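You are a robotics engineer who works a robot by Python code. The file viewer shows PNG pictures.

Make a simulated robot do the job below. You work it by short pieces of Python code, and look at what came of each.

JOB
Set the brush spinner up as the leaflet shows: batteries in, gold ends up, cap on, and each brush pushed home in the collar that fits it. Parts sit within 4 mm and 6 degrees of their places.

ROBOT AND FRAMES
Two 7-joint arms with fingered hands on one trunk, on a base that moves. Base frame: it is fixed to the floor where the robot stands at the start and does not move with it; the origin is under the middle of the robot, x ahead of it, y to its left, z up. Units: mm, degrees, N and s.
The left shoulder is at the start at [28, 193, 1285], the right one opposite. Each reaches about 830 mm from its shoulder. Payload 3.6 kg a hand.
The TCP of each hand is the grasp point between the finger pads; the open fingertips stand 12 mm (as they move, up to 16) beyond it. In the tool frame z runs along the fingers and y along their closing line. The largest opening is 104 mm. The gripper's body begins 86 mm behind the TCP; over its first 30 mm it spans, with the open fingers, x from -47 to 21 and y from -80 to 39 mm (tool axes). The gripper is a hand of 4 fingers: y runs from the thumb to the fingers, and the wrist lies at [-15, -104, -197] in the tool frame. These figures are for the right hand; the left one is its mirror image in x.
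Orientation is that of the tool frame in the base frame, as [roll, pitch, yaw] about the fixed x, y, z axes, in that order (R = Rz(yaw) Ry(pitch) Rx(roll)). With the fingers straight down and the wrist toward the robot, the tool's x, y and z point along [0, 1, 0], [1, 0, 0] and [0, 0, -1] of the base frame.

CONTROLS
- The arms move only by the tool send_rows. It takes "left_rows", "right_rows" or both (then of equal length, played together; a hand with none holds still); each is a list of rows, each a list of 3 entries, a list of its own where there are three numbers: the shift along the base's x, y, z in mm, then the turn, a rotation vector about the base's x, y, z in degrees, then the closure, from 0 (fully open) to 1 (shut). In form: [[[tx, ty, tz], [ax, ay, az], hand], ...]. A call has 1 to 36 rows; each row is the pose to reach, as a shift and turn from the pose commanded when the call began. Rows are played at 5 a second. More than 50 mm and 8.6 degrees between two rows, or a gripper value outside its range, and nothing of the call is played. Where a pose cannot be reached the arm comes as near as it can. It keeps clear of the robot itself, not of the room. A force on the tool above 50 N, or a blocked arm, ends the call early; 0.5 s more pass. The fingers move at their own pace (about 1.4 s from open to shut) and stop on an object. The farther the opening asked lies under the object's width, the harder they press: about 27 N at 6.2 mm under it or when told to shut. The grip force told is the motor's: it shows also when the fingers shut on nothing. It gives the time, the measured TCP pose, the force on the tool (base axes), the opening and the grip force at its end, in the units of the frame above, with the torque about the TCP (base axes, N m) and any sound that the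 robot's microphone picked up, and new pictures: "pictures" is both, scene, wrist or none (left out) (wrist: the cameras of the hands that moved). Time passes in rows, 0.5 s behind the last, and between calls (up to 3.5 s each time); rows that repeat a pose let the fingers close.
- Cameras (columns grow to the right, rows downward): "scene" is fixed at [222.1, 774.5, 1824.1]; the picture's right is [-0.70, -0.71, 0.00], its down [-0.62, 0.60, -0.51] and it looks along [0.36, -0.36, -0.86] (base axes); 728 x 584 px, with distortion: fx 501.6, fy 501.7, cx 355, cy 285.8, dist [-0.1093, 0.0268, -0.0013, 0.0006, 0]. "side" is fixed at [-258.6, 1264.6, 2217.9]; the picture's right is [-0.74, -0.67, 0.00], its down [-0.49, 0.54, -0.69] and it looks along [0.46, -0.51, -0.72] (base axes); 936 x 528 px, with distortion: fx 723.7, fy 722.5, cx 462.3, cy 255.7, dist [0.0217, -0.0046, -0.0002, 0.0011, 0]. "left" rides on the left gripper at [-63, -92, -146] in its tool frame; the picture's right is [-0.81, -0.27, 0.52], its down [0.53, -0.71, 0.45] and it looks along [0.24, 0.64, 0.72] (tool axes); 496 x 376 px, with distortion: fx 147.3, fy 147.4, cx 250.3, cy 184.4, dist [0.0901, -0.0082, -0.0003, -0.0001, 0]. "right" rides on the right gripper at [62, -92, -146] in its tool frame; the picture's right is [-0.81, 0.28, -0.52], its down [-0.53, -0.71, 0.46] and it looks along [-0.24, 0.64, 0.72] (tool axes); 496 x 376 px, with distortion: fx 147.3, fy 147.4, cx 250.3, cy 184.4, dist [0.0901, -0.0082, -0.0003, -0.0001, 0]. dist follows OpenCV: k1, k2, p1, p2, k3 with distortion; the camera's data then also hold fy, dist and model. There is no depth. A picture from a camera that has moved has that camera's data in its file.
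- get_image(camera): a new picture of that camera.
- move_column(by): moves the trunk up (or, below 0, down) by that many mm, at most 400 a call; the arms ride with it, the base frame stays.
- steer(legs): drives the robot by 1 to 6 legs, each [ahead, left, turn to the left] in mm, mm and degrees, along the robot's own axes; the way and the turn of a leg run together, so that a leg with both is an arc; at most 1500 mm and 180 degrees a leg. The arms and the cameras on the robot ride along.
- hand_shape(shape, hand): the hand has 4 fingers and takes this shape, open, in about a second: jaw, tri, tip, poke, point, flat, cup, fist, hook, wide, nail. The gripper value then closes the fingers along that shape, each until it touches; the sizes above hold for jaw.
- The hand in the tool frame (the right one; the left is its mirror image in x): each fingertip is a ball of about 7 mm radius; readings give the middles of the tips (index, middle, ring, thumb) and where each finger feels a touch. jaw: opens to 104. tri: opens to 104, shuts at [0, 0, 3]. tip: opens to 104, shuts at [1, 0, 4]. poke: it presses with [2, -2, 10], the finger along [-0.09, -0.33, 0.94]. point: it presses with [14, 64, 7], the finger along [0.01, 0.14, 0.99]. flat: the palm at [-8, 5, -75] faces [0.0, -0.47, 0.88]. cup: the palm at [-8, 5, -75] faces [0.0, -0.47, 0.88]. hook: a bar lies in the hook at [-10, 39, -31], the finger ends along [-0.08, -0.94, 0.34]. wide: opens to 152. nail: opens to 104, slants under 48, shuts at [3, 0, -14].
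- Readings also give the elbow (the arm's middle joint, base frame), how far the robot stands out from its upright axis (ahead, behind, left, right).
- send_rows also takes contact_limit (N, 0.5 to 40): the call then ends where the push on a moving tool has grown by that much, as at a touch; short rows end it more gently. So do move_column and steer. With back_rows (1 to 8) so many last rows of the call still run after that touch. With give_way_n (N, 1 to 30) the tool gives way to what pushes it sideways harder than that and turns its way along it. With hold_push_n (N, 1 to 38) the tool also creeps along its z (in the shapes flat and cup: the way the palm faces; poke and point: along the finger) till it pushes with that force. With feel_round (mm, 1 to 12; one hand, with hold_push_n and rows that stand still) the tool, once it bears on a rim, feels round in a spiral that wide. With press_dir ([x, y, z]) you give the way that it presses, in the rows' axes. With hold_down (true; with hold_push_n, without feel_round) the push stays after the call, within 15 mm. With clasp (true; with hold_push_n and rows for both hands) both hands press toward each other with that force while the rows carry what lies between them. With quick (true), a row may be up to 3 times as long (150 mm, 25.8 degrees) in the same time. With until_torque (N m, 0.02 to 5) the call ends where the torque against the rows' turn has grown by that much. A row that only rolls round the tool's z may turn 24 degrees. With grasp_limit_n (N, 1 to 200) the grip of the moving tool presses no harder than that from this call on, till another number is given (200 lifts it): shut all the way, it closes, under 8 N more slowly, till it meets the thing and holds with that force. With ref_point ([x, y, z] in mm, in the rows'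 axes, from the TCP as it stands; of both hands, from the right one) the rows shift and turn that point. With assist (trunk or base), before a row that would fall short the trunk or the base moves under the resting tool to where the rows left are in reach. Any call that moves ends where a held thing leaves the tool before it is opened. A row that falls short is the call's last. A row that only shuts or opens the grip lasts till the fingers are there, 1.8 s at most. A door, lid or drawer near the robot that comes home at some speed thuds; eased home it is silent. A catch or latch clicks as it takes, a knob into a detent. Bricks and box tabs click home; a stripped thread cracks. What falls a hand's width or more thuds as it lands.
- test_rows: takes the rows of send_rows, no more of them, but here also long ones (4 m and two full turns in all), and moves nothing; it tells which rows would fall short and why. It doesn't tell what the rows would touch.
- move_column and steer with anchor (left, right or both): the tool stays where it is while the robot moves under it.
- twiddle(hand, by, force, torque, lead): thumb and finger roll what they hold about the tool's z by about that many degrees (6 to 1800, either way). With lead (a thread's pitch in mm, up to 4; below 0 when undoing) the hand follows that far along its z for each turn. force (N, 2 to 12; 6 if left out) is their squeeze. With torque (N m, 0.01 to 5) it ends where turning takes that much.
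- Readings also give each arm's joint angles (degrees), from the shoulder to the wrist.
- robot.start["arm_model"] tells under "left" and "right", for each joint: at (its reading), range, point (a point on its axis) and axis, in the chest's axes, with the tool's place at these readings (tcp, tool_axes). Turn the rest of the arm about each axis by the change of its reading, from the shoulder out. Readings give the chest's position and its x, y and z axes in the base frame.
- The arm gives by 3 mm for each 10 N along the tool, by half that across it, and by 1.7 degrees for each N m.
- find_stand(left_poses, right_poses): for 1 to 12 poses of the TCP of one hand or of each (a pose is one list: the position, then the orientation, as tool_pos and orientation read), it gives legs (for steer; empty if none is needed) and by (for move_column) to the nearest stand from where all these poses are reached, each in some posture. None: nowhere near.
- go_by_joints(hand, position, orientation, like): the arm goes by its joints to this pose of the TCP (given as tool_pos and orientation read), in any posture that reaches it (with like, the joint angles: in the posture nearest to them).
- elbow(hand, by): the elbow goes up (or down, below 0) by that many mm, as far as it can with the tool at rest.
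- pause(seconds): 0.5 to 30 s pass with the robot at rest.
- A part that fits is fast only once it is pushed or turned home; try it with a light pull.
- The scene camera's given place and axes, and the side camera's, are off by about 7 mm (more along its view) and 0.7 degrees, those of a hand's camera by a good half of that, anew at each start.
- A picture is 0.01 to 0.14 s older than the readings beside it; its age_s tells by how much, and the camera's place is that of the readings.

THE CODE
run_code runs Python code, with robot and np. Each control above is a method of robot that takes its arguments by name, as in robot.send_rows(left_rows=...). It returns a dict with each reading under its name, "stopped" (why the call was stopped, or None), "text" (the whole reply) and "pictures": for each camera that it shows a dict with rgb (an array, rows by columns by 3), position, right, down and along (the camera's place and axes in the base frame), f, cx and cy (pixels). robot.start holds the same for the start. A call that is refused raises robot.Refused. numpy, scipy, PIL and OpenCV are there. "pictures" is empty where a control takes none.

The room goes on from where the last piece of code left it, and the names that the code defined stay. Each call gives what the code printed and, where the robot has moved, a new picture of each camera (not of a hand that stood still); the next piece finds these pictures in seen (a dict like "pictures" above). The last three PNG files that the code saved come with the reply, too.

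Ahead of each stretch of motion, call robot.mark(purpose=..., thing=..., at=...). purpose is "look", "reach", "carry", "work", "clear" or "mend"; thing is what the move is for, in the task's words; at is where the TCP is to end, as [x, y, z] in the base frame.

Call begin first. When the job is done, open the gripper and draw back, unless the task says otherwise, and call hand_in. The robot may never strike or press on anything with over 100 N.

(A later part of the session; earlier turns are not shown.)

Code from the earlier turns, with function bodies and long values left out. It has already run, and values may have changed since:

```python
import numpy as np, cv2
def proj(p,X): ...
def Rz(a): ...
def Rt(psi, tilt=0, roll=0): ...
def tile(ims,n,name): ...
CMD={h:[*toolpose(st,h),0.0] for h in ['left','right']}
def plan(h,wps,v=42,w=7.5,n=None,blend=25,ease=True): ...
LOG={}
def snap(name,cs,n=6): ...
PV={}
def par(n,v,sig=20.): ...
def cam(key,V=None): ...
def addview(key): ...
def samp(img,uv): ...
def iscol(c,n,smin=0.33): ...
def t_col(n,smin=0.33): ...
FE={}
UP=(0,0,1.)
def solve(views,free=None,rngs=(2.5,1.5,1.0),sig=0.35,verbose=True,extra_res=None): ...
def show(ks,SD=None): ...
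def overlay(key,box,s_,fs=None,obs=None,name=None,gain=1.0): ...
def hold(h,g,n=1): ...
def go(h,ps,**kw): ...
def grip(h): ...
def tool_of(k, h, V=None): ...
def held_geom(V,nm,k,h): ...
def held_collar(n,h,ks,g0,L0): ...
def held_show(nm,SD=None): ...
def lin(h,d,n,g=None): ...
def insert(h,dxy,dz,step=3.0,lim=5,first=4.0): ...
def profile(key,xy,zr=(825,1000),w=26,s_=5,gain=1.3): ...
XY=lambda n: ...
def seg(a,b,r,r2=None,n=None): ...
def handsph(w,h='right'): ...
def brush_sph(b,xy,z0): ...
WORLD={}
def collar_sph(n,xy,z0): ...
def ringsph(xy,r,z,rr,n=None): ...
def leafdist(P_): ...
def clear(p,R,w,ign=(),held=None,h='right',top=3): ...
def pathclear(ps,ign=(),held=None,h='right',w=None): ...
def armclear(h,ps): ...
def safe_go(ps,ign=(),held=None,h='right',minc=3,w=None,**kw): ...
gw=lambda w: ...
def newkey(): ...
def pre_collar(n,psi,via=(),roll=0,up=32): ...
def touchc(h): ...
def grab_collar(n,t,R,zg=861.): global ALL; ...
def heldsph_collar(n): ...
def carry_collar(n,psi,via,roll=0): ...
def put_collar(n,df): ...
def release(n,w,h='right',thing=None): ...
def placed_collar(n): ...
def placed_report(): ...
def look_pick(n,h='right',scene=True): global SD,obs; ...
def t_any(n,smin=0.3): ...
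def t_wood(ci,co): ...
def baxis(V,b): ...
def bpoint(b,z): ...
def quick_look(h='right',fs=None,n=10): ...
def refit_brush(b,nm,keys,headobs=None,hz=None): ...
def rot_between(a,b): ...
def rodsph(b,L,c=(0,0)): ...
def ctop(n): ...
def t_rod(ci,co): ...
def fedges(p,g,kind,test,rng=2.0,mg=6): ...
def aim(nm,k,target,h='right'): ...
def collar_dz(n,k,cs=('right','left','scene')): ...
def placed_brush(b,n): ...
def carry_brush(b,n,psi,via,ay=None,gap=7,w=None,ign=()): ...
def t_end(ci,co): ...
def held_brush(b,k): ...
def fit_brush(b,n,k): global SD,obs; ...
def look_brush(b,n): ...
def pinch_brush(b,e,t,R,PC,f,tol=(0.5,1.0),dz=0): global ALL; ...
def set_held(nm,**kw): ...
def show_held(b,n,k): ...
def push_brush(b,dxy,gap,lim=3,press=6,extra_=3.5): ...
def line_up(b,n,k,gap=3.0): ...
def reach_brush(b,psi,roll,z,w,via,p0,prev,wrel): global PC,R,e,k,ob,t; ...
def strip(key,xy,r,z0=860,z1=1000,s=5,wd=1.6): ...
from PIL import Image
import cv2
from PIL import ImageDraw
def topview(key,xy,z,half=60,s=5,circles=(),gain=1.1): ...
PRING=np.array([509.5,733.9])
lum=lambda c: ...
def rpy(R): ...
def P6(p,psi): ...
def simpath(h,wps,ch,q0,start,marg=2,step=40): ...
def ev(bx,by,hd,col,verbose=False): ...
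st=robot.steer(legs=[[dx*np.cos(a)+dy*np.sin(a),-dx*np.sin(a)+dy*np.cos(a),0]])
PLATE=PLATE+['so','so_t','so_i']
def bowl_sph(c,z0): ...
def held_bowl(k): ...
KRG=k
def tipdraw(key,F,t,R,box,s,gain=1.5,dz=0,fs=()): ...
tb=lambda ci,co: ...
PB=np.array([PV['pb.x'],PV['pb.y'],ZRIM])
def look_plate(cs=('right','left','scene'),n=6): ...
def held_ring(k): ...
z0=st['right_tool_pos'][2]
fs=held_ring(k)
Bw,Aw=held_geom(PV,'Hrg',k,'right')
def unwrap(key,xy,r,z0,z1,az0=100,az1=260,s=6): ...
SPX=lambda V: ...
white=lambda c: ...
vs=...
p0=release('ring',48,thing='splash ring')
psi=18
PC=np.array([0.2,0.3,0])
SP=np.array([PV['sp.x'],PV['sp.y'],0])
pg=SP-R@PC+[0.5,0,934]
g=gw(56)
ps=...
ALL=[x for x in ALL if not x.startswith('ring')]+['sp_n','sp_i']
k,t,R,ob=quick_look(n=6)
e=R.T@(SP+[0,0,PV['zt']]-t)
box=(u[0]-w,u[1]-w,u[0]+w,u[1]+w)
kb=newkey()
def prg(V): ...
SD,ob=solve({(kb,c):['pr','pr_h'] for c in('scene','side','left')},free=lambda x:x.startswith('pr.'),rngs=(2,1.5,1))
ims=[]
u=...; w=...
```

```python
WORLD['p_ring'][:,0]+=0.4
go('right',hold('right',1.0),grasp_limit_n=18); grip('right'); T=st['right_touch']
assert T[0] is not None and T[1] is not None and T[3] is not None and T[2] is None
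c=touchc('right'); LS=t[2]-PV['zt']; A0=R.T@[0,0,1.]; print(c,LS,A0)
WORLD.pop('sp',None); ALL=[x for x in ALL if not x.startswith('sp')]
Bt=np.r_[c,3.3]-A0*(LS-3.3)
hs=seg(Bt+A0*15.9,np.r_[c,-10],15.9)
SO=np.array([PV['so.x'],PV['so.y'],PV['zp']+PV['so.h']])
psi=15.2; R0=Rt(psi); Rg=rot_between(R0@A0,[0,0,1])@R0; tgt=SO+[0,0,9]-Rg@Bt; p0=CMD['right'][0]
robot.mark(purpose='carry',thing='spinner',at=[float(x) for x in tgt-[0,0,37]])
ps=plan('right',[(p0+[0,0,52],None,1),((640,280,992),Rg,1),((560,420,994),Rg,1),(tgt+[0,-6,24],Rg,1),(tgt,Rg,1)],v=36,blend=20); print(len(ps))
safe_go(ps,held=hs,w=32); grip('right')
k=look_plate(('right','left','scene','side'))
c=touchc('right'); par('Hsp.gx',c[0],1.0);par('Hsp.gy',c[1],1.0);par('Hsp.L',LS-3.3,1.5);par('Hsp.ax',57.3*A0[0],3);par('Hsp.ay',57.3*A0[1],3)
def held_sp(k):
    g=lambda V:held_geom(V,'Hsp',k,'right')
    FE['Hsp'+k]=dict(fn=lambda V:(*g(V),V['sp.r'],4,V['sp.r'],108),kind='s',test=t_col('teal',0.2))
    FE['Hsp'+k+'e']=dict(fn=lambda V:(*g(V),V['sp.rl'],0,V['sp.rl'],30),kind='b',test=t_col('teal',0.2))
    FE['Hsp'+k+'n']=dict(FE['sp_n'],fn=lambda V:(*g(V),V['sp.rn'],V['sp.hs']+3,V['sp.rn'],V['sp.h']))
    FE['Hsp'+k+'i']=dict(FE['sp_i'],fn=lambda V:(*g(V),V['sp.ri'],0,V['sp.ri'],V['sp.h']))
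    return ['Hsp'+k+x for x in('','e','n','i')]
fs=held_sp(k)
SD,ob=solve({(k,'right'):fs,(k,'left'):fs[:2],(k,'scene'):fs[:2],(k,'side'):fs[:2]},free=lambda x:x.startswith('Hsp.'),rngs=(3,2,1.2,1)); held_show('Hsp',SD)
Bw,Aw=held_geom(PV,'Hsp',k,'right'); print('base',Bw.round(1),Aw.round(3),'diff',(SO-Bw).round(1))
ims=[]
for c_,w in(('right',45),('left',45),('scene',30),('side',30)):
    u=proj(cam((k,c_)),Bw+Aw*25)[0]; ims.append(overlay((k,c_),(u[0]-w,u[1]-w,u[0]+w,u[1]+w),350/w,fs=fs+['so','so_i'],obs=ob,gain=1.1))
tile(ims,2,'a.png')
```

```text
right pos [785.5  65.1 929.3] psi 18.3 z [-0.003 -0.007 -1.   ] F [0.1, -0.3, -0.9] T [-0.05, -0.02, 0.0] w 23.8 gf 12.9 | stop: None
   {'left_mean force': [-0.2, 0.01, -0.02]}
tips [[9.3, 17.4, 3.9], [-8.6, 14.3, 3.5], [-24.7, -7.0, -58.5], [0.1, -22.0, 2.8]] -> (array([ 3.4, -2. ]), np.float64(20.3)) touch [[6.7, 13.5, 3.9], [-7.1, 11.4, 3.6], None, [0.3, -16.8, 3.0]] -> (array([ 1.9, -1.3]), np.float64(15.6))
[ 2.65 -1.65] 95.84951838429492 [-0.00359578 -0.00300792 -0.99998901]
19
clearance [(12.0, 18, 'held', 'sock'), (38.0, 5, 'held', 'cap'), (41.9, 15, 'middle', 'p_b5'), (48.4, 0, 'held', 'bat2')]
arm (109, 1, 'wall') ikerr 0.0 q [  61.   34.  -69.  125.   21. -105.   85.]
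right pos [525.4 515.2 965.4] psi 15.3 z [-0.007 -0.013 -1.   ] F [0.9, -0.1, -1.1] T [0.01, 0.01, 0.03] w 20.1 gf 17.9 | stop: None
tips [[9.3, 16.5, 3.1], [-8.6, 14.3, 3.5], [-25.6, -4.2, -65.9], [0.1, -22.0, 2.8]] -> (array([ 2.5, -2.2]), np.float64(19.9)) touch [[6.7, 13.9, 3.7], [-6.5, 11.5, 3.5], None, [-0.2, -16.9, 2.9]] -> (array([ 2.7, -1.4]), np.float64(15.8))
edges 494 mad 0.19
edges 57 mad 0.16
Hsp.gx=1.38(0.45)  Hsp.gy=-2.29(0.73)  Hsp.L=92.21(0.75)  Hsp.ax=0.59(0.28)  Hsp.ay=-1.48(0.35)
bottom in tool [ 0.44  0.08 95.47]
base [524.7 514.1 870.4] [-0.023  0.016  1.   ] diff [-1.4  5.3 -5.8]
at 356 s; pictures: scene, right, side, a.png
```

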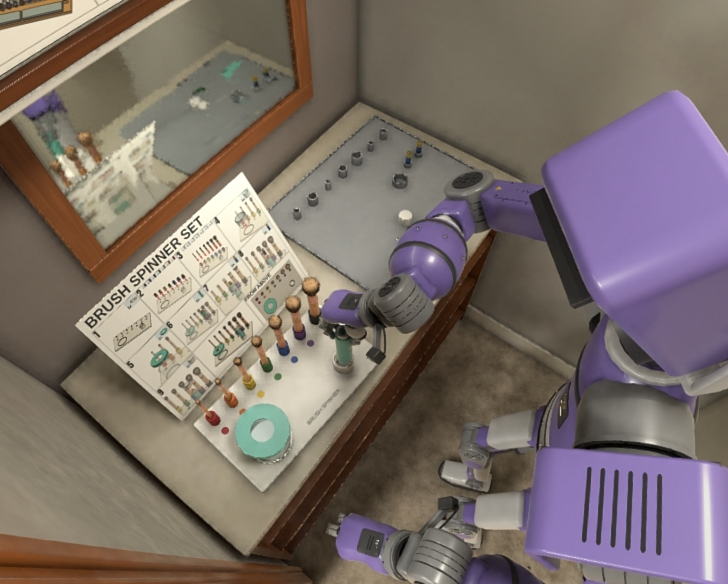

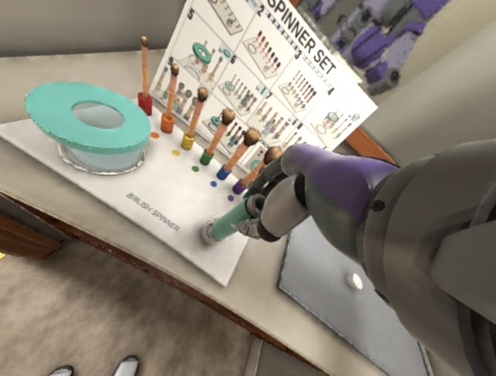

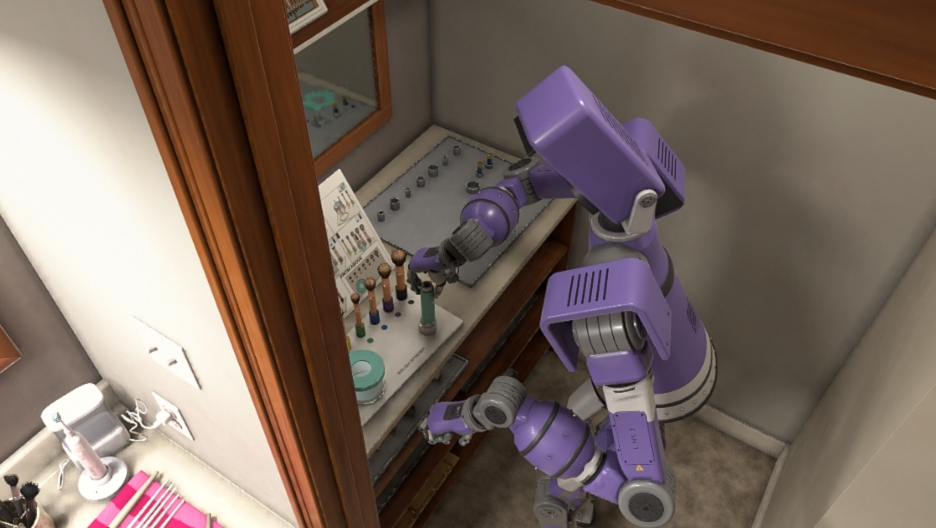

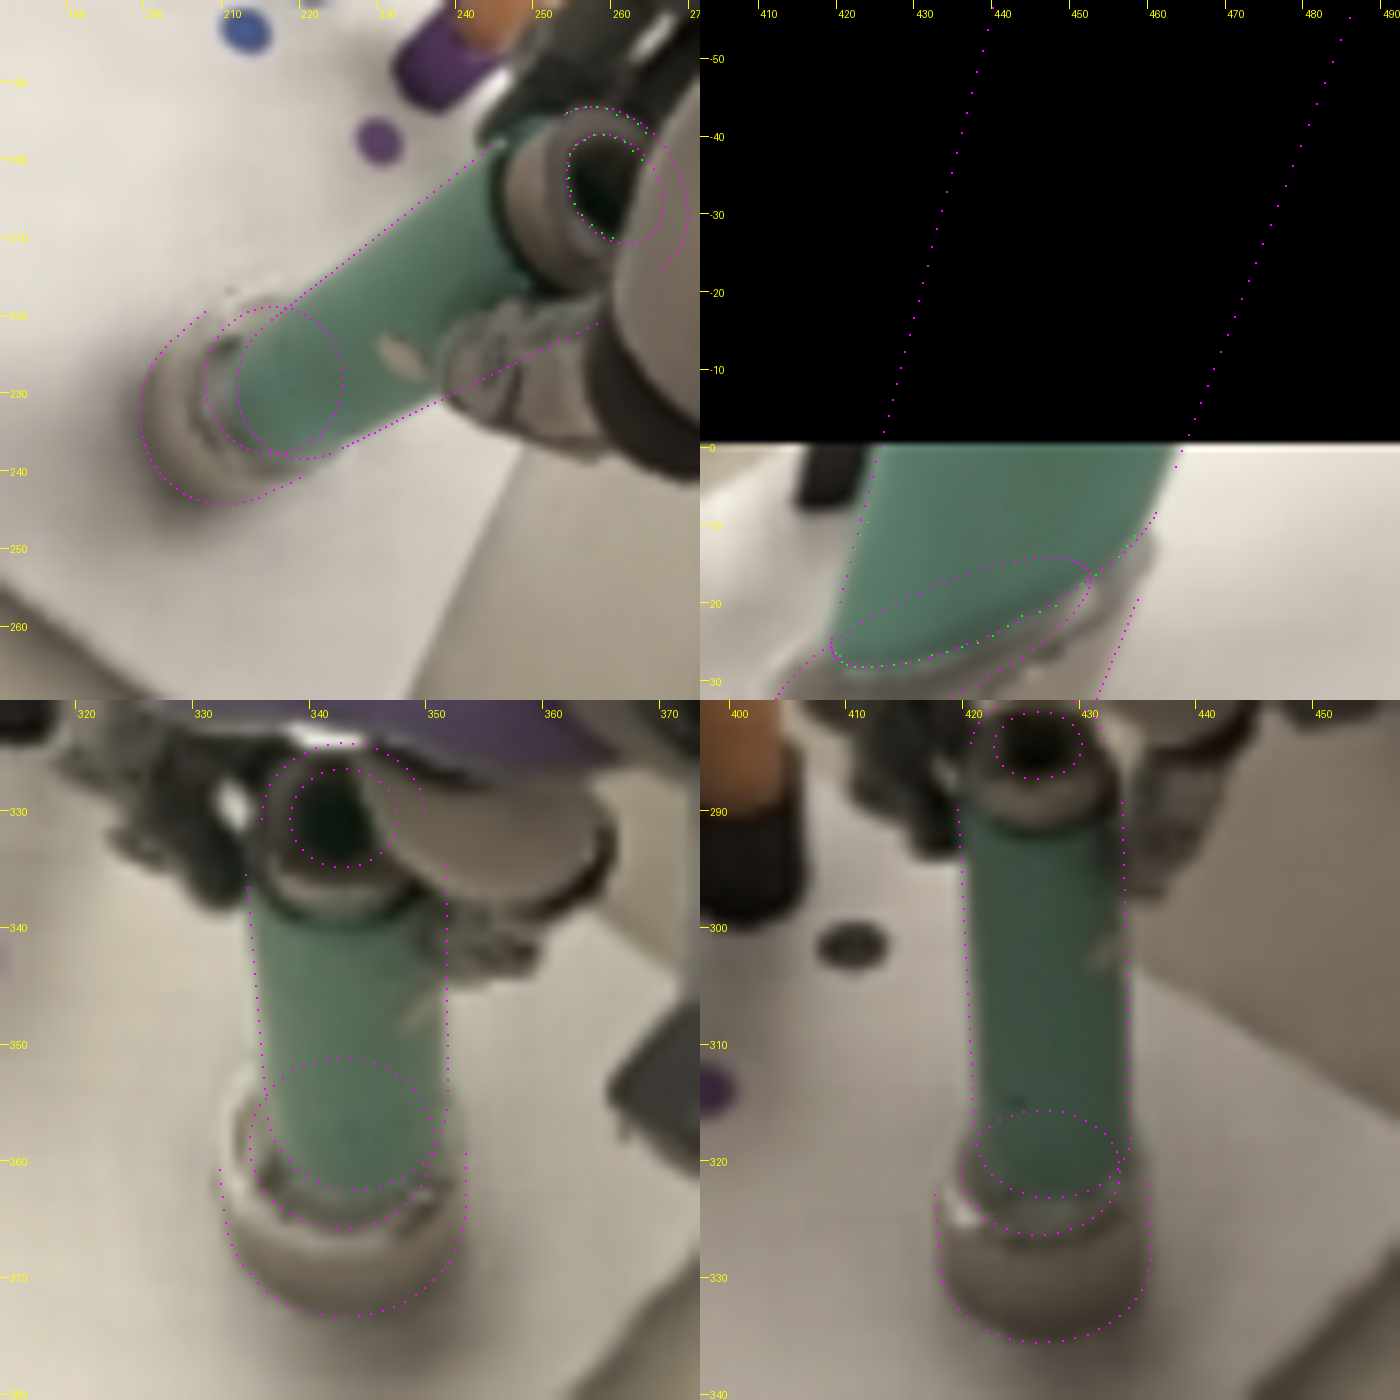

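```python
grn=lambda c:(c[:,1]-c[:,0])/np.maximum(c[:,1],1)
t_grn=lambda ci,co:(grn(ci)>0.12)&(grn(co)<0.06)&(lum(co)>lum(ci))
def held_sp(k):
    g=lambda V:held_geom(V,'Hsp',k,'right')
    FE['Hsp'+k]=dict(fn=lambda V:(*g(V),V['sp.r']-V['Hsp.dr'],4,V['sp.r']-V['Hsp.dr'],108),kind='s',test=t_grn)
    FE['Hsp'+k+'e']=dict(fn=lambda V:(*g(V),V['Hsp.re'],0,V['Hsp.re'],30),kind='b',test=lambda ci,co:(grn(ci)>0.12)&(grn(co)<0.08))
    FE['Hsp'+k+'n']=dict(FE['sp_n'],fn=lambda V:(*g(V),V['sp.rn'],V['sp.hs']+3,V['sp.rn'],V['sp.h']))
    FE['Hsp'+k+'i']=dict(FE['sp_i'],fn=lambda V:(*g(V),V['sp.ri'],0,V['sp.ri'],V['sp.h']))
    return ['Hsp'+k+x for x in('','e','n','i')]
par('Hsp.dr',0.2,0.3);par('Hsp.re',15.3,0.6)
fs=held_sp(k)
SD,ob=solve({(k,'right'):fs,(k,'left'):fs[:2],(k,'scene'):fs[:2],(k,'side'):fs[:2]},free=lambda x:x.startswith('Hsp.'),rngs=(2,1.5,1,1)); held_show('Hsp',SD); show(['Hsp.dr','Hsp.re'],SD)
Bw,Aw=held_geom(PV,'Hsp',k,'right'); print('base',Bw.round(1),Aw.round(3),'diff',(SO-Bw).round(1))
ims=[]
for c_,w in(('right',45),('left',45),('scene',30),('side',30)):
    u=proj(cam((k,c_)),Bw+Aw*25)[0]; ims.append(overlay((k,c_),(u[0]-w,u[1]-w,u[0]+w,u[1]+w),300/w,fs=fs+['so','so_i'],obs=ob,gain=1.1))
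tile(ims,2,'a.png')
cb=Bw+Aw*75
tile([unwrap((k,c_),cb[:2],PV['sp.r']+0.7,cb[2]-18,cb[2]+18,az0=140,az1=240) for c_ in ('right','scene','side')],3,'b.png')
```

```text
edges 149 mad 0.13
Hsp.gx=1.70(0.23)  Hsp.gy=-2.67(0.28)  Hsp.L=91.93(0.35)  Hsp.ax=-0.02(0.18)  Hsp.ay=-1.10(0.22)
bottom in tool [ 1.73 -0.91 95.22]
Hsp.dr=0.39(0.12)  Hsp.re=15.42(0.29)
base [523.4 515.  870.6] [-0.014  0.008  1.   ] diff [-0.1  4.3 -6. ]
at 356 s; pictures: a.png, b.png
```

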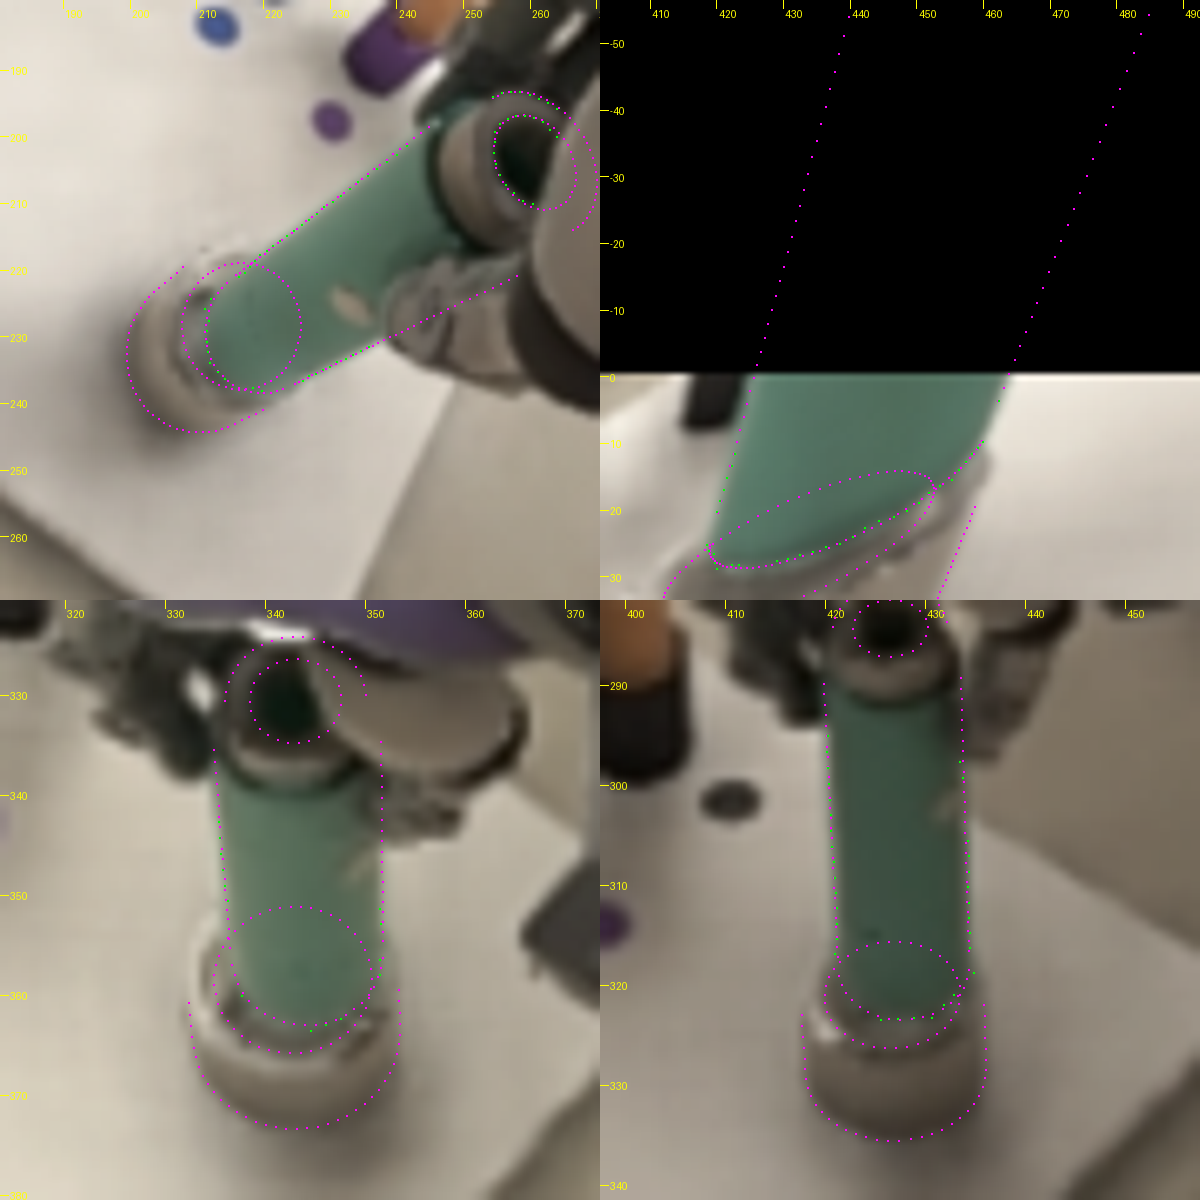

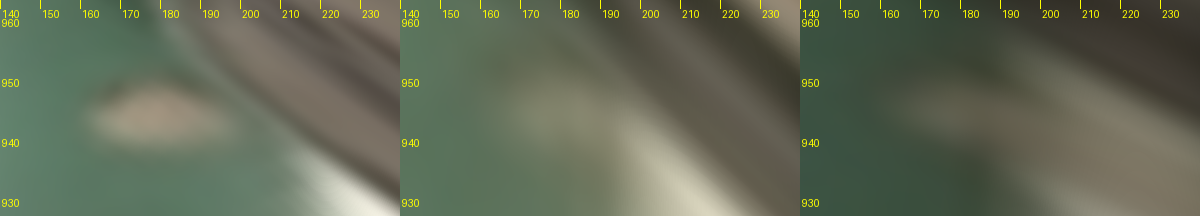

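```python
kpre=[kk for kk in LOG if 'right' in LOG[kk] and abs(LOG[kk]['st']['right_tool_pos'][0]-785.5)<2 and abs(LOG[kk]['st']['right_tool_pos'][2]-929.3)<2]; print(kpre)
def btn_az(key,B,A,hb=75,rr=(15.9,16.5,17.1)):
    p=cam(key); out=[]
    e1=np.cross([0,1,0],A); e1/=np.linalg.norm(e1); e2=np.cross(A,e1)
    for r in rr:
        az=np.radians(np.arange(150,215,0.5)); hh=np.arange(hb-12,hb+12,0.25); A_,H_=np.meshgrid(az,hh)
        X=B+np.outer(r*np.cos(A_).ravel(),e1)+np.outer(r*np.sin(A_).ravel(),e2)+np.outer(H_.ravel(),A)
        c=samp(p['f32'],proj(p,X)).reshape(*A_.shape,3); g_=(c[...,1]-c[...,0])/c[...,1]
        from scipy.ndimage import label
        bg=np.median(g_); m=g_<(bg+g_[36:60,50:80].min())/2; lb,_=label(m); id_=lb[48,int((184-150)*2)]; m=lb==id_
        a=np.degrees(A_[m]); out.append((r,round(a.mean(),1),round(a.min(),1),round(a.max(),1),round(H_[m].mean(),1)))
    return out
SB=np.array([PV['sp.x'],PV['sp.y'],PV['zt']])
for key in (('s62','right'),('s66','right'),(kpre[0],'right')): print(key,btn_az(key,SB,np.array([0,0,1.])))
print('now',btn_az((k,'right'),Bw,Aw)); t_,R_=tool_of(k,'right'); print('psi cam',np.degrees(np.arctan2(R_[1,1],R_[0,1])),PV['pl.a'])
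```

```text
['s72']
('s62', 'right') [(15.9, np.float64(188.5), np.float64(170.5), np.float64(206.0), np.float64(74.4)), (16.5, np.float64(188.7), np.float64(171.5), np.float64(205.5), np.float64(75.0)), (17.1, np.float64(188.9), np.float64(172.5), np.float64(205.0), np.float64(75.7))]
('s66', 'right') [(15.9, np.float64(187.9), np.float64(169.5), np.float64(206.0), np.float64(74.3)), (16.5, np.float64(188.1), np.float64(170.5), np.float64(205.0), np.float64(74.8)), (17.1, np.float64(188.2), np.float64(171.5), np.float64(204.5), np.float64(75.4))]
('s72', 'right') [(15.9, np.float64(189.2), np.float64(172.0), np.float64(207.0), np.float64(74.1)), (16.5, np.float64(188.0), np.float64(172.0), np.float64(204.5), np.float64(75.3)), (17.1, np.float64(186.8), np.float64(171.5), np.float64(202.5), np.float64(76.5))]
now [(15.9, np.float64(181.9), np.float64(168.5), np.float64(195.5), np.float64(73.1)), (16.5, np.float64(181.0), np.float64(168.0), np.float64(194.0), np.float64(74.3)), (17.1, np.float64(180.1), np.float64(167.5), np.float64(192.5), np.float64(75.5))]
psi cam 15.355292081722245 5.150372944250486
at 356 s; pictures: none, as the robot has not moved
```

```python
def aim2(nm,k,target,yaw=0,gain=1.0,h='right'):
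    t,R=tool_of(k,h); Bw,Aw=held_geom(PV,nm,k,h); dR=Rz(yaw)@rot_between(Aw,[0,0,1]); t1=np.array(target)+dR@(t-Bw)
    d=t1-t; d[:2]*=gain
    return CMD[h][0]+d,dR@CMD[h][1]
p1,R1=aim2('Hsp',k,SO+[0,0,3.5],yaw=4.0,gain=0.85); print(p1-CMD['right'][0])
go('right',[(p1,R1,1.0)])
k=look_plate(('right','left','scene','side')); fs=held_sp(k)
Bw,Aw=held_geom(PV,'Hsp',k,'right'); df=SO-Bw; print('base',Bw.round(1),Aw.round(3),'diff',df.round(1),btn_az((k,'right'),Bw,Aw,rr=(16.5,)))
ims=[]
for c_,w in(('right',30),('left',30),('scene',18)):
    u=proj(cam((k,c_)),Bw+Aw*2)[0]; ims.append(overlay((k,c_),(u[0]-w,u[1]-w,u[0]+w,u[1]+w),300/w,fs=fs+['so','so_i'],obs=[],gain=1.1))
tile(ims,3,'a.png')
if np.hypot(*df[:2])<1.6 and df[2]<-1.5:
    robot.mark(purpose='carry',thing='spinner',at=[float(x) for x in CMD['right'][0]+[0,0,df[2]-28]])
    z0=st['right_tool_pos'][2]
    insert('right',df[:2]*0.7,-df[2]+33,step=3,lim=5,first=1.5); print('heard',st.get('heard'),'depth',z0-st['right_tool_pos'][2]+df[2]); grip('right')
```

```text
[ 1.11652181  3.1907752  -2.58306809]
right pos [526.7 519.6 963.8] psi 19.2 z [-0.018 -0.001 -1.   ] F [0.4, 0.5, 0.0] T [-0.02, 0.03, 0.03] w 20.4 gf 17.8 | stop: None
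edges 477 mad 0.19
base [523.8 519.7 867.8] [-0.001 -0.006  1.   ] diff [-0.4 -0.3 -3.2] [(16.5, np.float64(185.4), np.float64(171.5), np.float64(199.0), np.float64(74.3))]
right pos [526.1 518.8 932.8] psi 19.2 z [-0.02  -0.001 -1.   ] F [-0.1, 0.3, 1.5] T [-0.01, -0.02, -0.03] w 20.4 gf 18.1 | stop: stopped in row 13 (right hand): the force on the tool changed by as much as was asked; the commanded pose now lies on the row's line, as far along as the tool got
   {'stopped in row 13 (right hand)': "the force on the tool changed by as much as was asked; the commanded pose now lies on the row's line, as far along as the tool got"}
went down 31.0
heard None depth 27.848185255256567
tips [[7.0, 16.7, 4.1], [-7.4, 14.7, 3.5], [-25.6, -4.2, -65.9], [-1.9, -22.5, 2.6]] -> (array([ 2.4, -2.9]), np.float64(20.1)) touch [[7.1, 13.3, 4.3], [-6.5, 10.9, 4.1], None, [-2.5, -18.1, 3.1]] -> (array([ 2.9, -2.6]), np.float64(16.4))
at 360 s; pictures: scene, right, side, a.png
```

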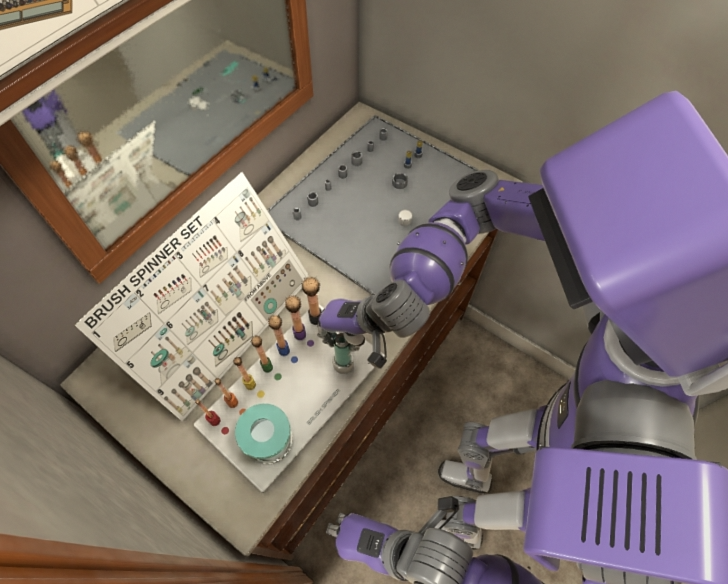

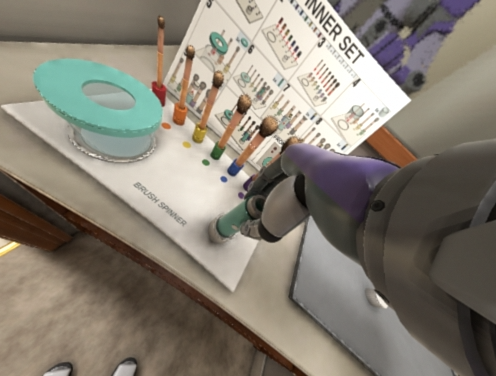

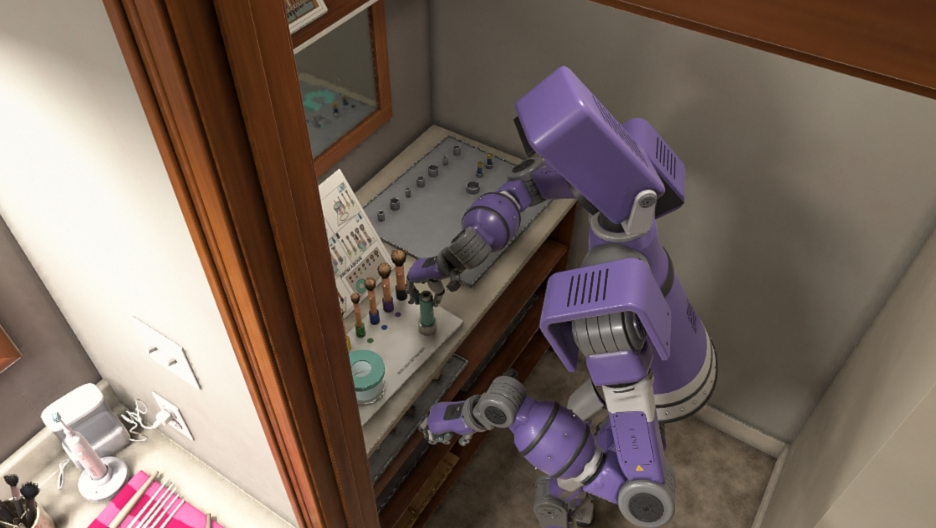

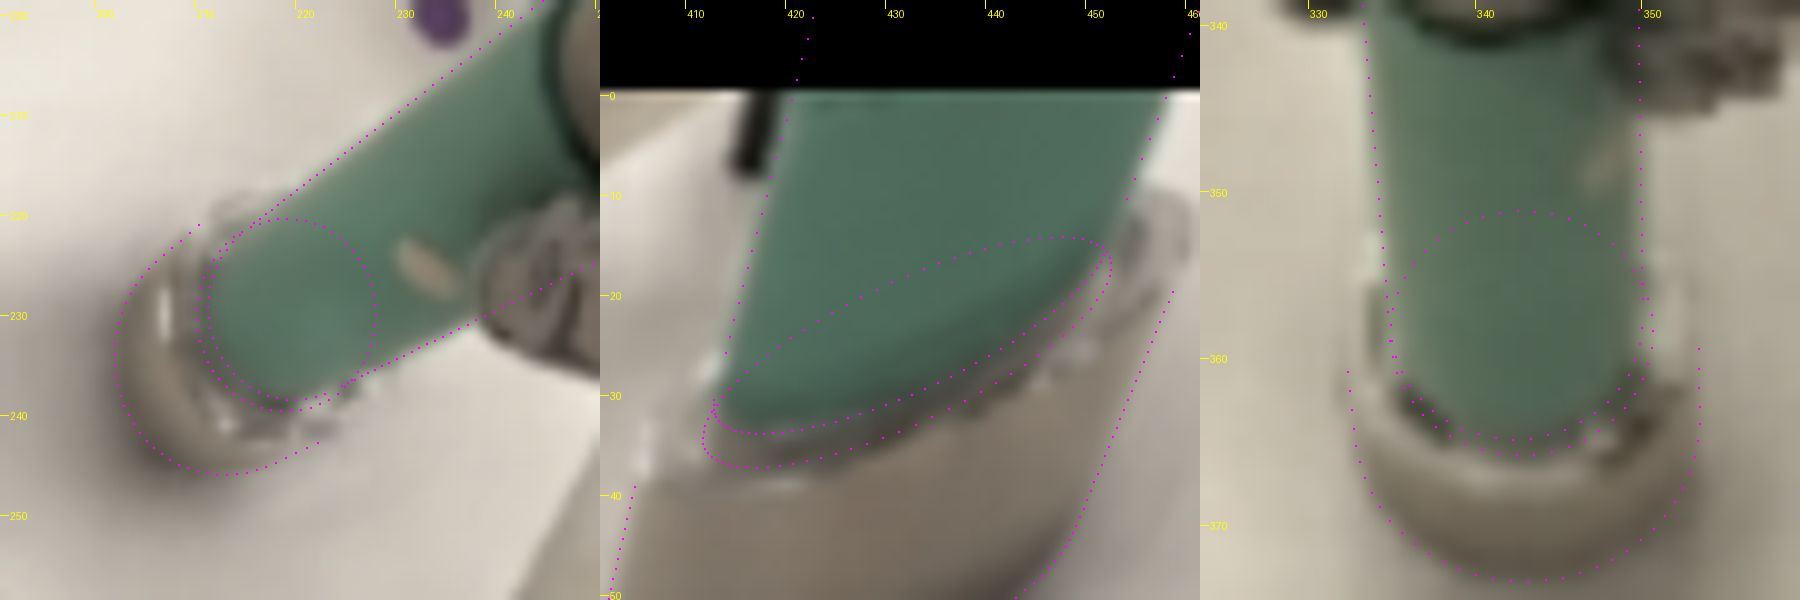

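```python
k=look_plate(('right','left','scene','side')); fs=held_sp(k)
SD,ob=solve({(k,'right'):[fs[0]]+fs[2:],(k,'left'):fs[:1],(k,'scene'):fs[:1],(k,'side'):fs[:1]},free=lambda x:x.startswith('Hsp.') and x not in('Hsp.dr','Hsp.re'),rngs=(2,1.5,1,1),extra_res=[lambda V:(held_geom(V,'Hsp',k,'right')[0][:2]-SO[:2])/0.4]); held_show('Hsp',SD)
Bw,Aw=held_geom(PV,'Hsp',k,'right'); print('base',Bw.round(1),Aw.round(3),'plate',PV['zp'],btn_az((k,'right'),Bw,Aw))
u=proj(cam((k,'right')),Bw+Aw*70)[0]; w=40
tile([overlay((k,'right'),(u[0]-w,u[1]-w,u[0]+w,u[1]+w),400/w,fs=fs+['so','so_i'],obs=ob,gain=1.3)],1,'a.png')
```

```text
edges 526 mad 0.18
edges 96 mad 0.13
Hsp.gx=0.98(0.29)  Hsp.gy=-3.02(0.45)  Hsp.L=92.99(0.80)  Hsp.ax=-0.53(0.23)  Hsp.ay=-0.51(0.35)
bottom in tool [ 1.84 -2.2  96.28]
base [523.3 519.3 836.9] [ 0.013 -0.009  1.   ] plate 836.1573402215017 [(15.9, np.float64(200.0), np.float64(177.5), np.float64(214.5), np.float64(75.4)), (16.5, np.float64(199.5), np.float64(177.0), np.float64(214.5), np.float64(76.4)), (17.1, np.float64(199.1), np.float64(176.5), np.float64(214.5), np.float64(77.3))]
at 360 s; pictures: a.png
```

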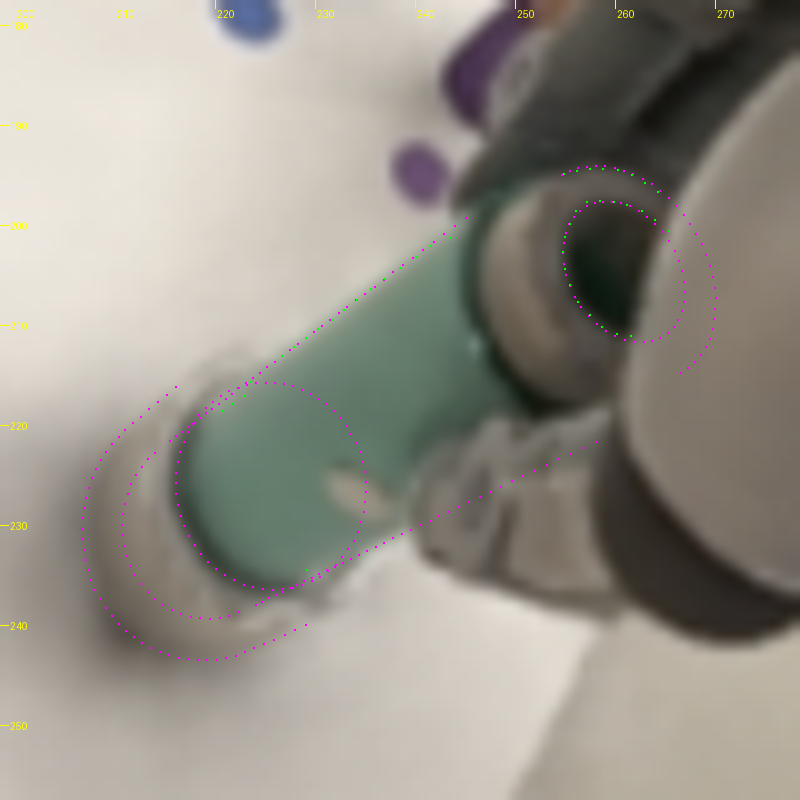

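```python
cb=Bw+Aw*75
kprev=list(LOG)[-2]; Bp,Ap=np.array([523.8,519.7,867.8]),np.array([-0.001,-0.006,1.]); cp=Bp+Ap*75
tile([unwrap((k,c_),cb[:2],PV['sp.r']+0.6,cb[2]-18,cb[2]+18,az0=130,az1=240) for c_ in ('right','scene','side','left')]+[unwrap((kprev,c_),cp[:2],PV['sp.r']+0.6,cp[2]-18,cp[2]+18,az0=130,az1=240) for c_ in ('right','scene','side','left')],4,'b.png')
```

```text
at 360 s; pictures: b.png
```

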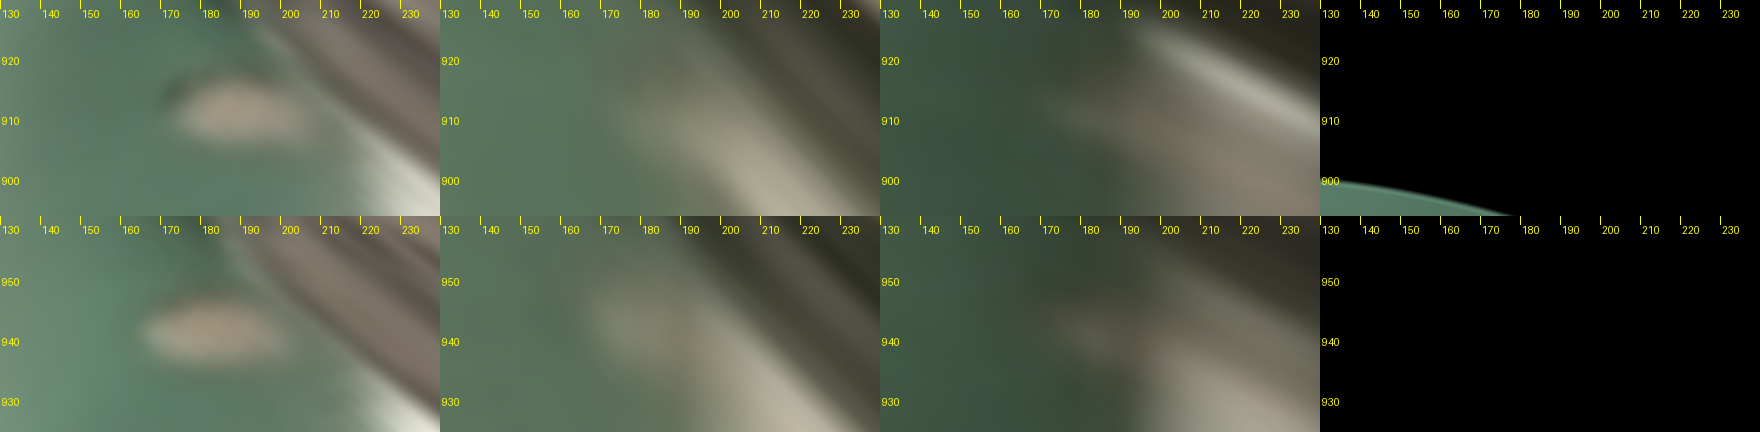

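```python
t,R=tool_of(k,'right'); dR=Rz(-4.7); c0=np.r_[cb[:2],t[2]]; d=c0+dR@(t-c0)-t
robot.mark(purpose='work',thing='spinner',at=[float(x) for x in CMD['right'][0]+d])
p,Rg,_=CMD['right']
go('right',[(p+d/2,Rz(-2.35)@Rg,1.0),(p+d,dR@Rg,1.0)]); grip('right')
k=look_plate(('right','left','scene','side'))
par('ps.x',SO[0],0.4);par('ps.y',SO[1],0.4);par('ps.z',PV['zp']+0.3,1.5);par('ps.tx',0,1);par('ps.ty',0,1)
def psg(V):
    A=np.array([V['ps.tx'],V['ps.ty'],57.3]); return np.array([V['ps.x'],V['ps.y'],V['ps.z']]),A/np.linalg.norm(A)
FE['ps']=dict(fn=lambda V:(*psg(V),V['sp.r']-0.3,34,V['sp.r']-0.3,108),kind='s',test=t_grn)
FE['ps_n']=dict(FE['sp_n'],fn=lambda V:(*psg(V),V['sp.rn'],V['sp.hs']+3,V['sp.rn'],V['sp.h']))
FE['ps_i']=dict(FE['sp_i'],fn=lambda V:(*psg(V),V['sp.ri'],0,V['sp.ri'],V['sp.h']))
def fit_ps(k,cs=('right','left','scene','side')):
    SD,ob=solve({(k,c):['ps','ps_n','ps_i'] for c in cs},free=lambda x:x.startswith('ps.'),rngs=(2,1.5,1,1)); show(sorted(SD),SD); return ob
ob=fit_ps(k); B_,A_=psg(PV); cb=B_+A_*75
im1=unwrap((k,'right'),cb[:2],PV['sp.r']+0.6,cb[2]-18,cb[2]+18,az0=130,az1=240)
tile([im1],1,'b.png')
```

```text
right pos [527.5 518.8 933.8] psi 14.9 z [-0.018  0.001 -1.   ] F [0.2, -0.2, 1.1] T [0.02, -0.02, 0.01] w 19.9 gf 18.6 | stop: None
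tips [[9.1, 17.1, 4.5], [-7.4, 14.7, 3.5], [-25.6, -4.2, -65.9], [0.1, -22.9, 3.1]] -> (array([ 3.6, -2.7]), np.float64(20.5)) touch [[7.4, 12.8, 4.3], [-5.8, 10.9, 4.8], None, [-0.6, -17.5, 1.9]] -> (array([ 2.8, -2.2]), np.float64(15.7))
edges 541 mad 0.19
edges 101 mad 0.13
ps.tx=-0.08(0.31)  ps.ty=-0.18(0.16)  ps.x=523.22(0.36)  ps.y=519.23(0.22)  ps.z=837.56(0.67)
at 361 s; pictures: scene, right, side, b.png
```

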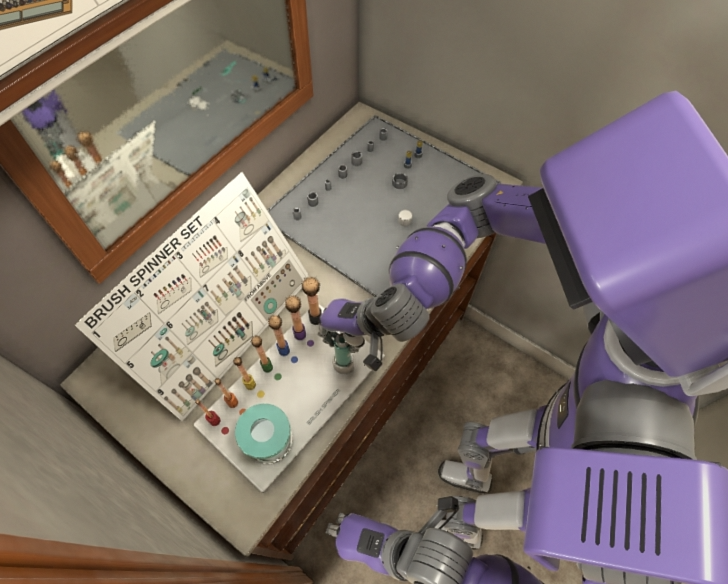

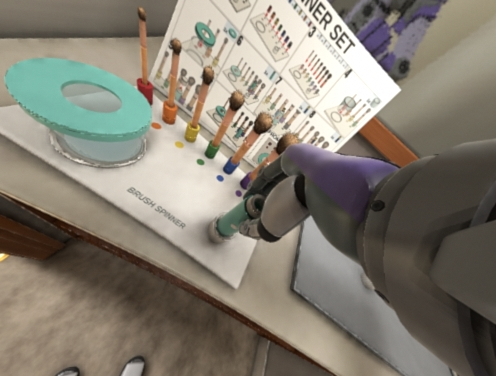

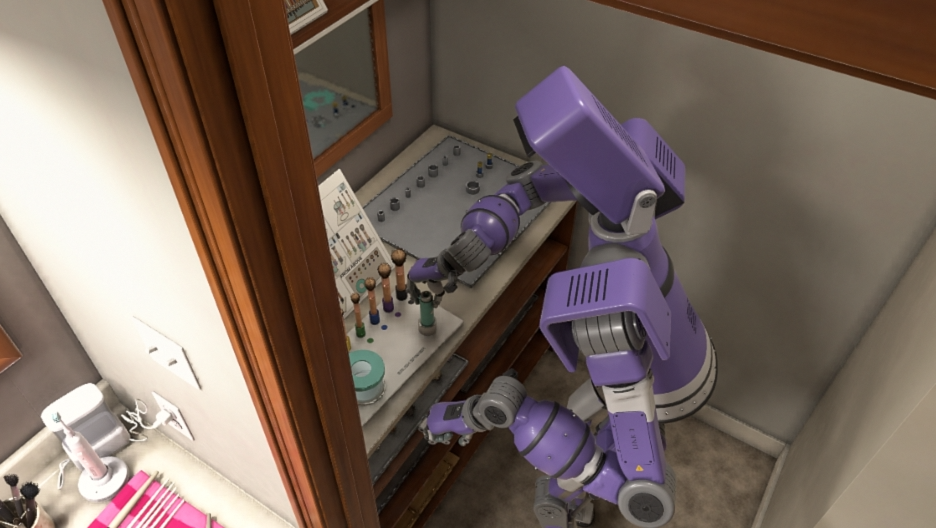

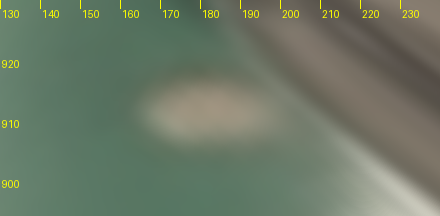

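```python
p0=release('spinner',54,thing='spinner'); print(st.get('right_touch'),st['right_fingertips'])
k=look_plate(('right','left','scene','side'))
ob=fit_ps(k); B_,A_=psg(PV); cb=B_+A_*75
print(btn_az((k,'right'),B_,A_))
tile([unwrap((k,'right'),cb[:2],PV['sp.r']+0.6,cb[2]-18,cb[2]+18,az0=130,az1=240)],1,'b.png')
WORLD['ps']=seg(B_+A_*16,B_+A_*109,16)
for bb,psi in (('bat2',-15),('bat2',-25),('bat1',-25),('bat1',-35)):
    R=Rt(psi); p=np.array([PV[bb+'.x'],PV[bb+'.y'],875.]); print(bb,psi,clear(p,R,34,ign=(bb,),top=4))
print(WORLD['bat1'],WORLD['cap'])
```

```text
None [[9.2, 34.4, 4.8], [-8.7, 35.0, 3.6], [-25.1, -6.4, -55.8], [0.1, -35.6, 2.8]]
edges 535 mad 0.18
edges 98 mad 0.13
ps.tx=0.23(0.34)  ps.ty=-0.06(0.18)  ps.x=523.30(0.37)  ps.y=519.31(0.22)  ps.z=836.67(0.78)
[(15.9, np.float64(184.8), np.float64(169.5), np.float64(201.0), np.float64(73.4)), (16.5, np.float64(183.7), np.float64(169.5), np.float64(198.5), np.float64(74.6)), (17.1, np.float64(182.5), np.float64(169.0), np.float64(196.5), np.float64(75.9))]
bat2 -15 [(23.2, 'middle', 'bat1'), (24.7, 'ring', 'bat1'), (26.5, 'index', 'table'), (26.5, 'middle', 'table')]
bat2 -25 [(18.8, 'middle', 'bat1'), (22.4, 'ring', 'bat1'), (26.5, 'index', 'table'), (26.5, 'middle', 'table')]
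bat1 -25 [(26.5, 'index', 'table'), (26.5, 'middle', 'table'), (26.9, 'thumb', 'bat2'), (27.5, 'thumb', 'table')]
bat1 -35 [(22.0, 'thumb', 'bat2'), (26.5, 'index', 'table'), (26.5, 'middle', 'table'), (27.5, 'thumb', 'table')]
[[818.94310403 -45.27636139 840.           7.5       ]
 [818.94310403 -45.27636139 844.11111111   7.5       ]
 [818.94310403 -45.27636139 848.22222222   7.5       ]
 [818.94310403 -45.27636139 852.33333333   7.5       ]
 [818.94310403 -45.27636139 856.44444444   7.5       ]
 [818.94310403 -45.27636139 860.55555556   7.5       ]
 [818.94310403 -45.27636139 864.66666667   7.5       ]
 [818.94310403 -45.27636139 868.77777778   7.5       ]
 [818.94310403 -45.27636139 872.88888889   7.5       ]
 [818.94310403 -45.27636139 877.           7.5       ]] [[701.27787542 148.93955187 840.           5.5       ]
 [700.61449425 152.70177345 840.           5.5       ]
 [698.7043643  156.01021558 840.           5.5       ]
 [695.77787542 158.46583131 840.           5.5       ]
 [692.18800538 159.77243715 840.           5.5       ]
 [688.36774547 159.77243715 840.           5.5       ]
 [684.77787542 158.46583131 840.           5.5       ]
 [681.85138655 156.01021558 840.           5.5       ]
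 [679.94125659 152.70177345 840.           5.5       ]
 [679.27787542 148.93955187 840.           5.5       ]
 [679.94125659 145.17733029 840.           5.5       ]
 [681.85138655 141.86888816 840.           5.5       ]
 [684.77787542 139.41327243 840.           5.5       ]
 [688.36774547 138.10666659 840.           5.5       ]
 [692.18800538 138.10666659 840.           5.5       ]
 [695.77787542 139.41327243 840.           5.5       ]
 [698.7043643  141.86888816 840.           5.5       ]
 [700.61449425 145.17733029 840.           5.5       ]
 [701.27787542 148.93955187 847.           5.5       ]
 [700.61449425 152.70177345 847.           5.5       ]
 [698.7043643  156.01021558 847.           5.5       ]
 [695.77787542 158.46583131 847.           5.5       ]
 [692.18800538 159.77243715 847.           5.5       ]
 [688.36774547 159.77243715 847.           5.5       ]
 [684.77787542 158.46583131 847.           5.5       ]
 [681.85138655 156.01021558 847.           5.5       ]
 [679.94125659 152.70177345 847.           5.5       ]
 [679.27787542 148.93955187 847.           5.5       ]
 [679.94125659 145.17733029 847.           5.5       ]
 [681.85138655 141.86888816 847.           5.5       ]
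 [684.77787542 139.41327243 847.           5.5       ]
 [688.36774547 138.10666659 847.           5.5       ]
 [692.18800538 138.10666659 847.           5.5       ]
 [695.77787542 139.41327243 847.           5.5       ]
 [698.7043643  141.86888816 847.           5.5       ]
 [700.61449425 145.17733029 847.           5.5       ]
 [701.27787542 148.93955187 853.           5.5       ]
 [700.61449425 152.70177345 853.           5.5       ]
 [698.7043643  156.01021558 853.           5.5       ]
 [695.77787542 158.46583131 853.           5.5       ]
 [692.18800538 159.77243715 853.           5.5       ]
 [688.36774547 159.77243715 853.           5.5       ]
 [684.77787542 158.46583131 853.           5.5       ]
 [681.85138655 156.01021558 853.           5.5       ]
 [679.94125659 152.70177345 853.           5.5       ]
 [679.27787542 148.93955187 853.           5.5       ]
 [679.94125659 145.17733029 853.           5.5       ]
 [681.85138655 141.86888816 853.           5.5       ]
 [684.77787542 139.41327243 853.           5.5       ]
 [688.36774547 138.10666659 853.           5.5       ]
 [692.18800538 138.10666659 853.           5.5       ]
 [695.77787542 139.41327243 853.           5.5       ]
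 [698.7043643  141.86888816 853.           5.5       ]
 [700.61449425 145.17733029 853.           5.5       ]]
at 362 s; pictures: scene, right, side, b.png
```

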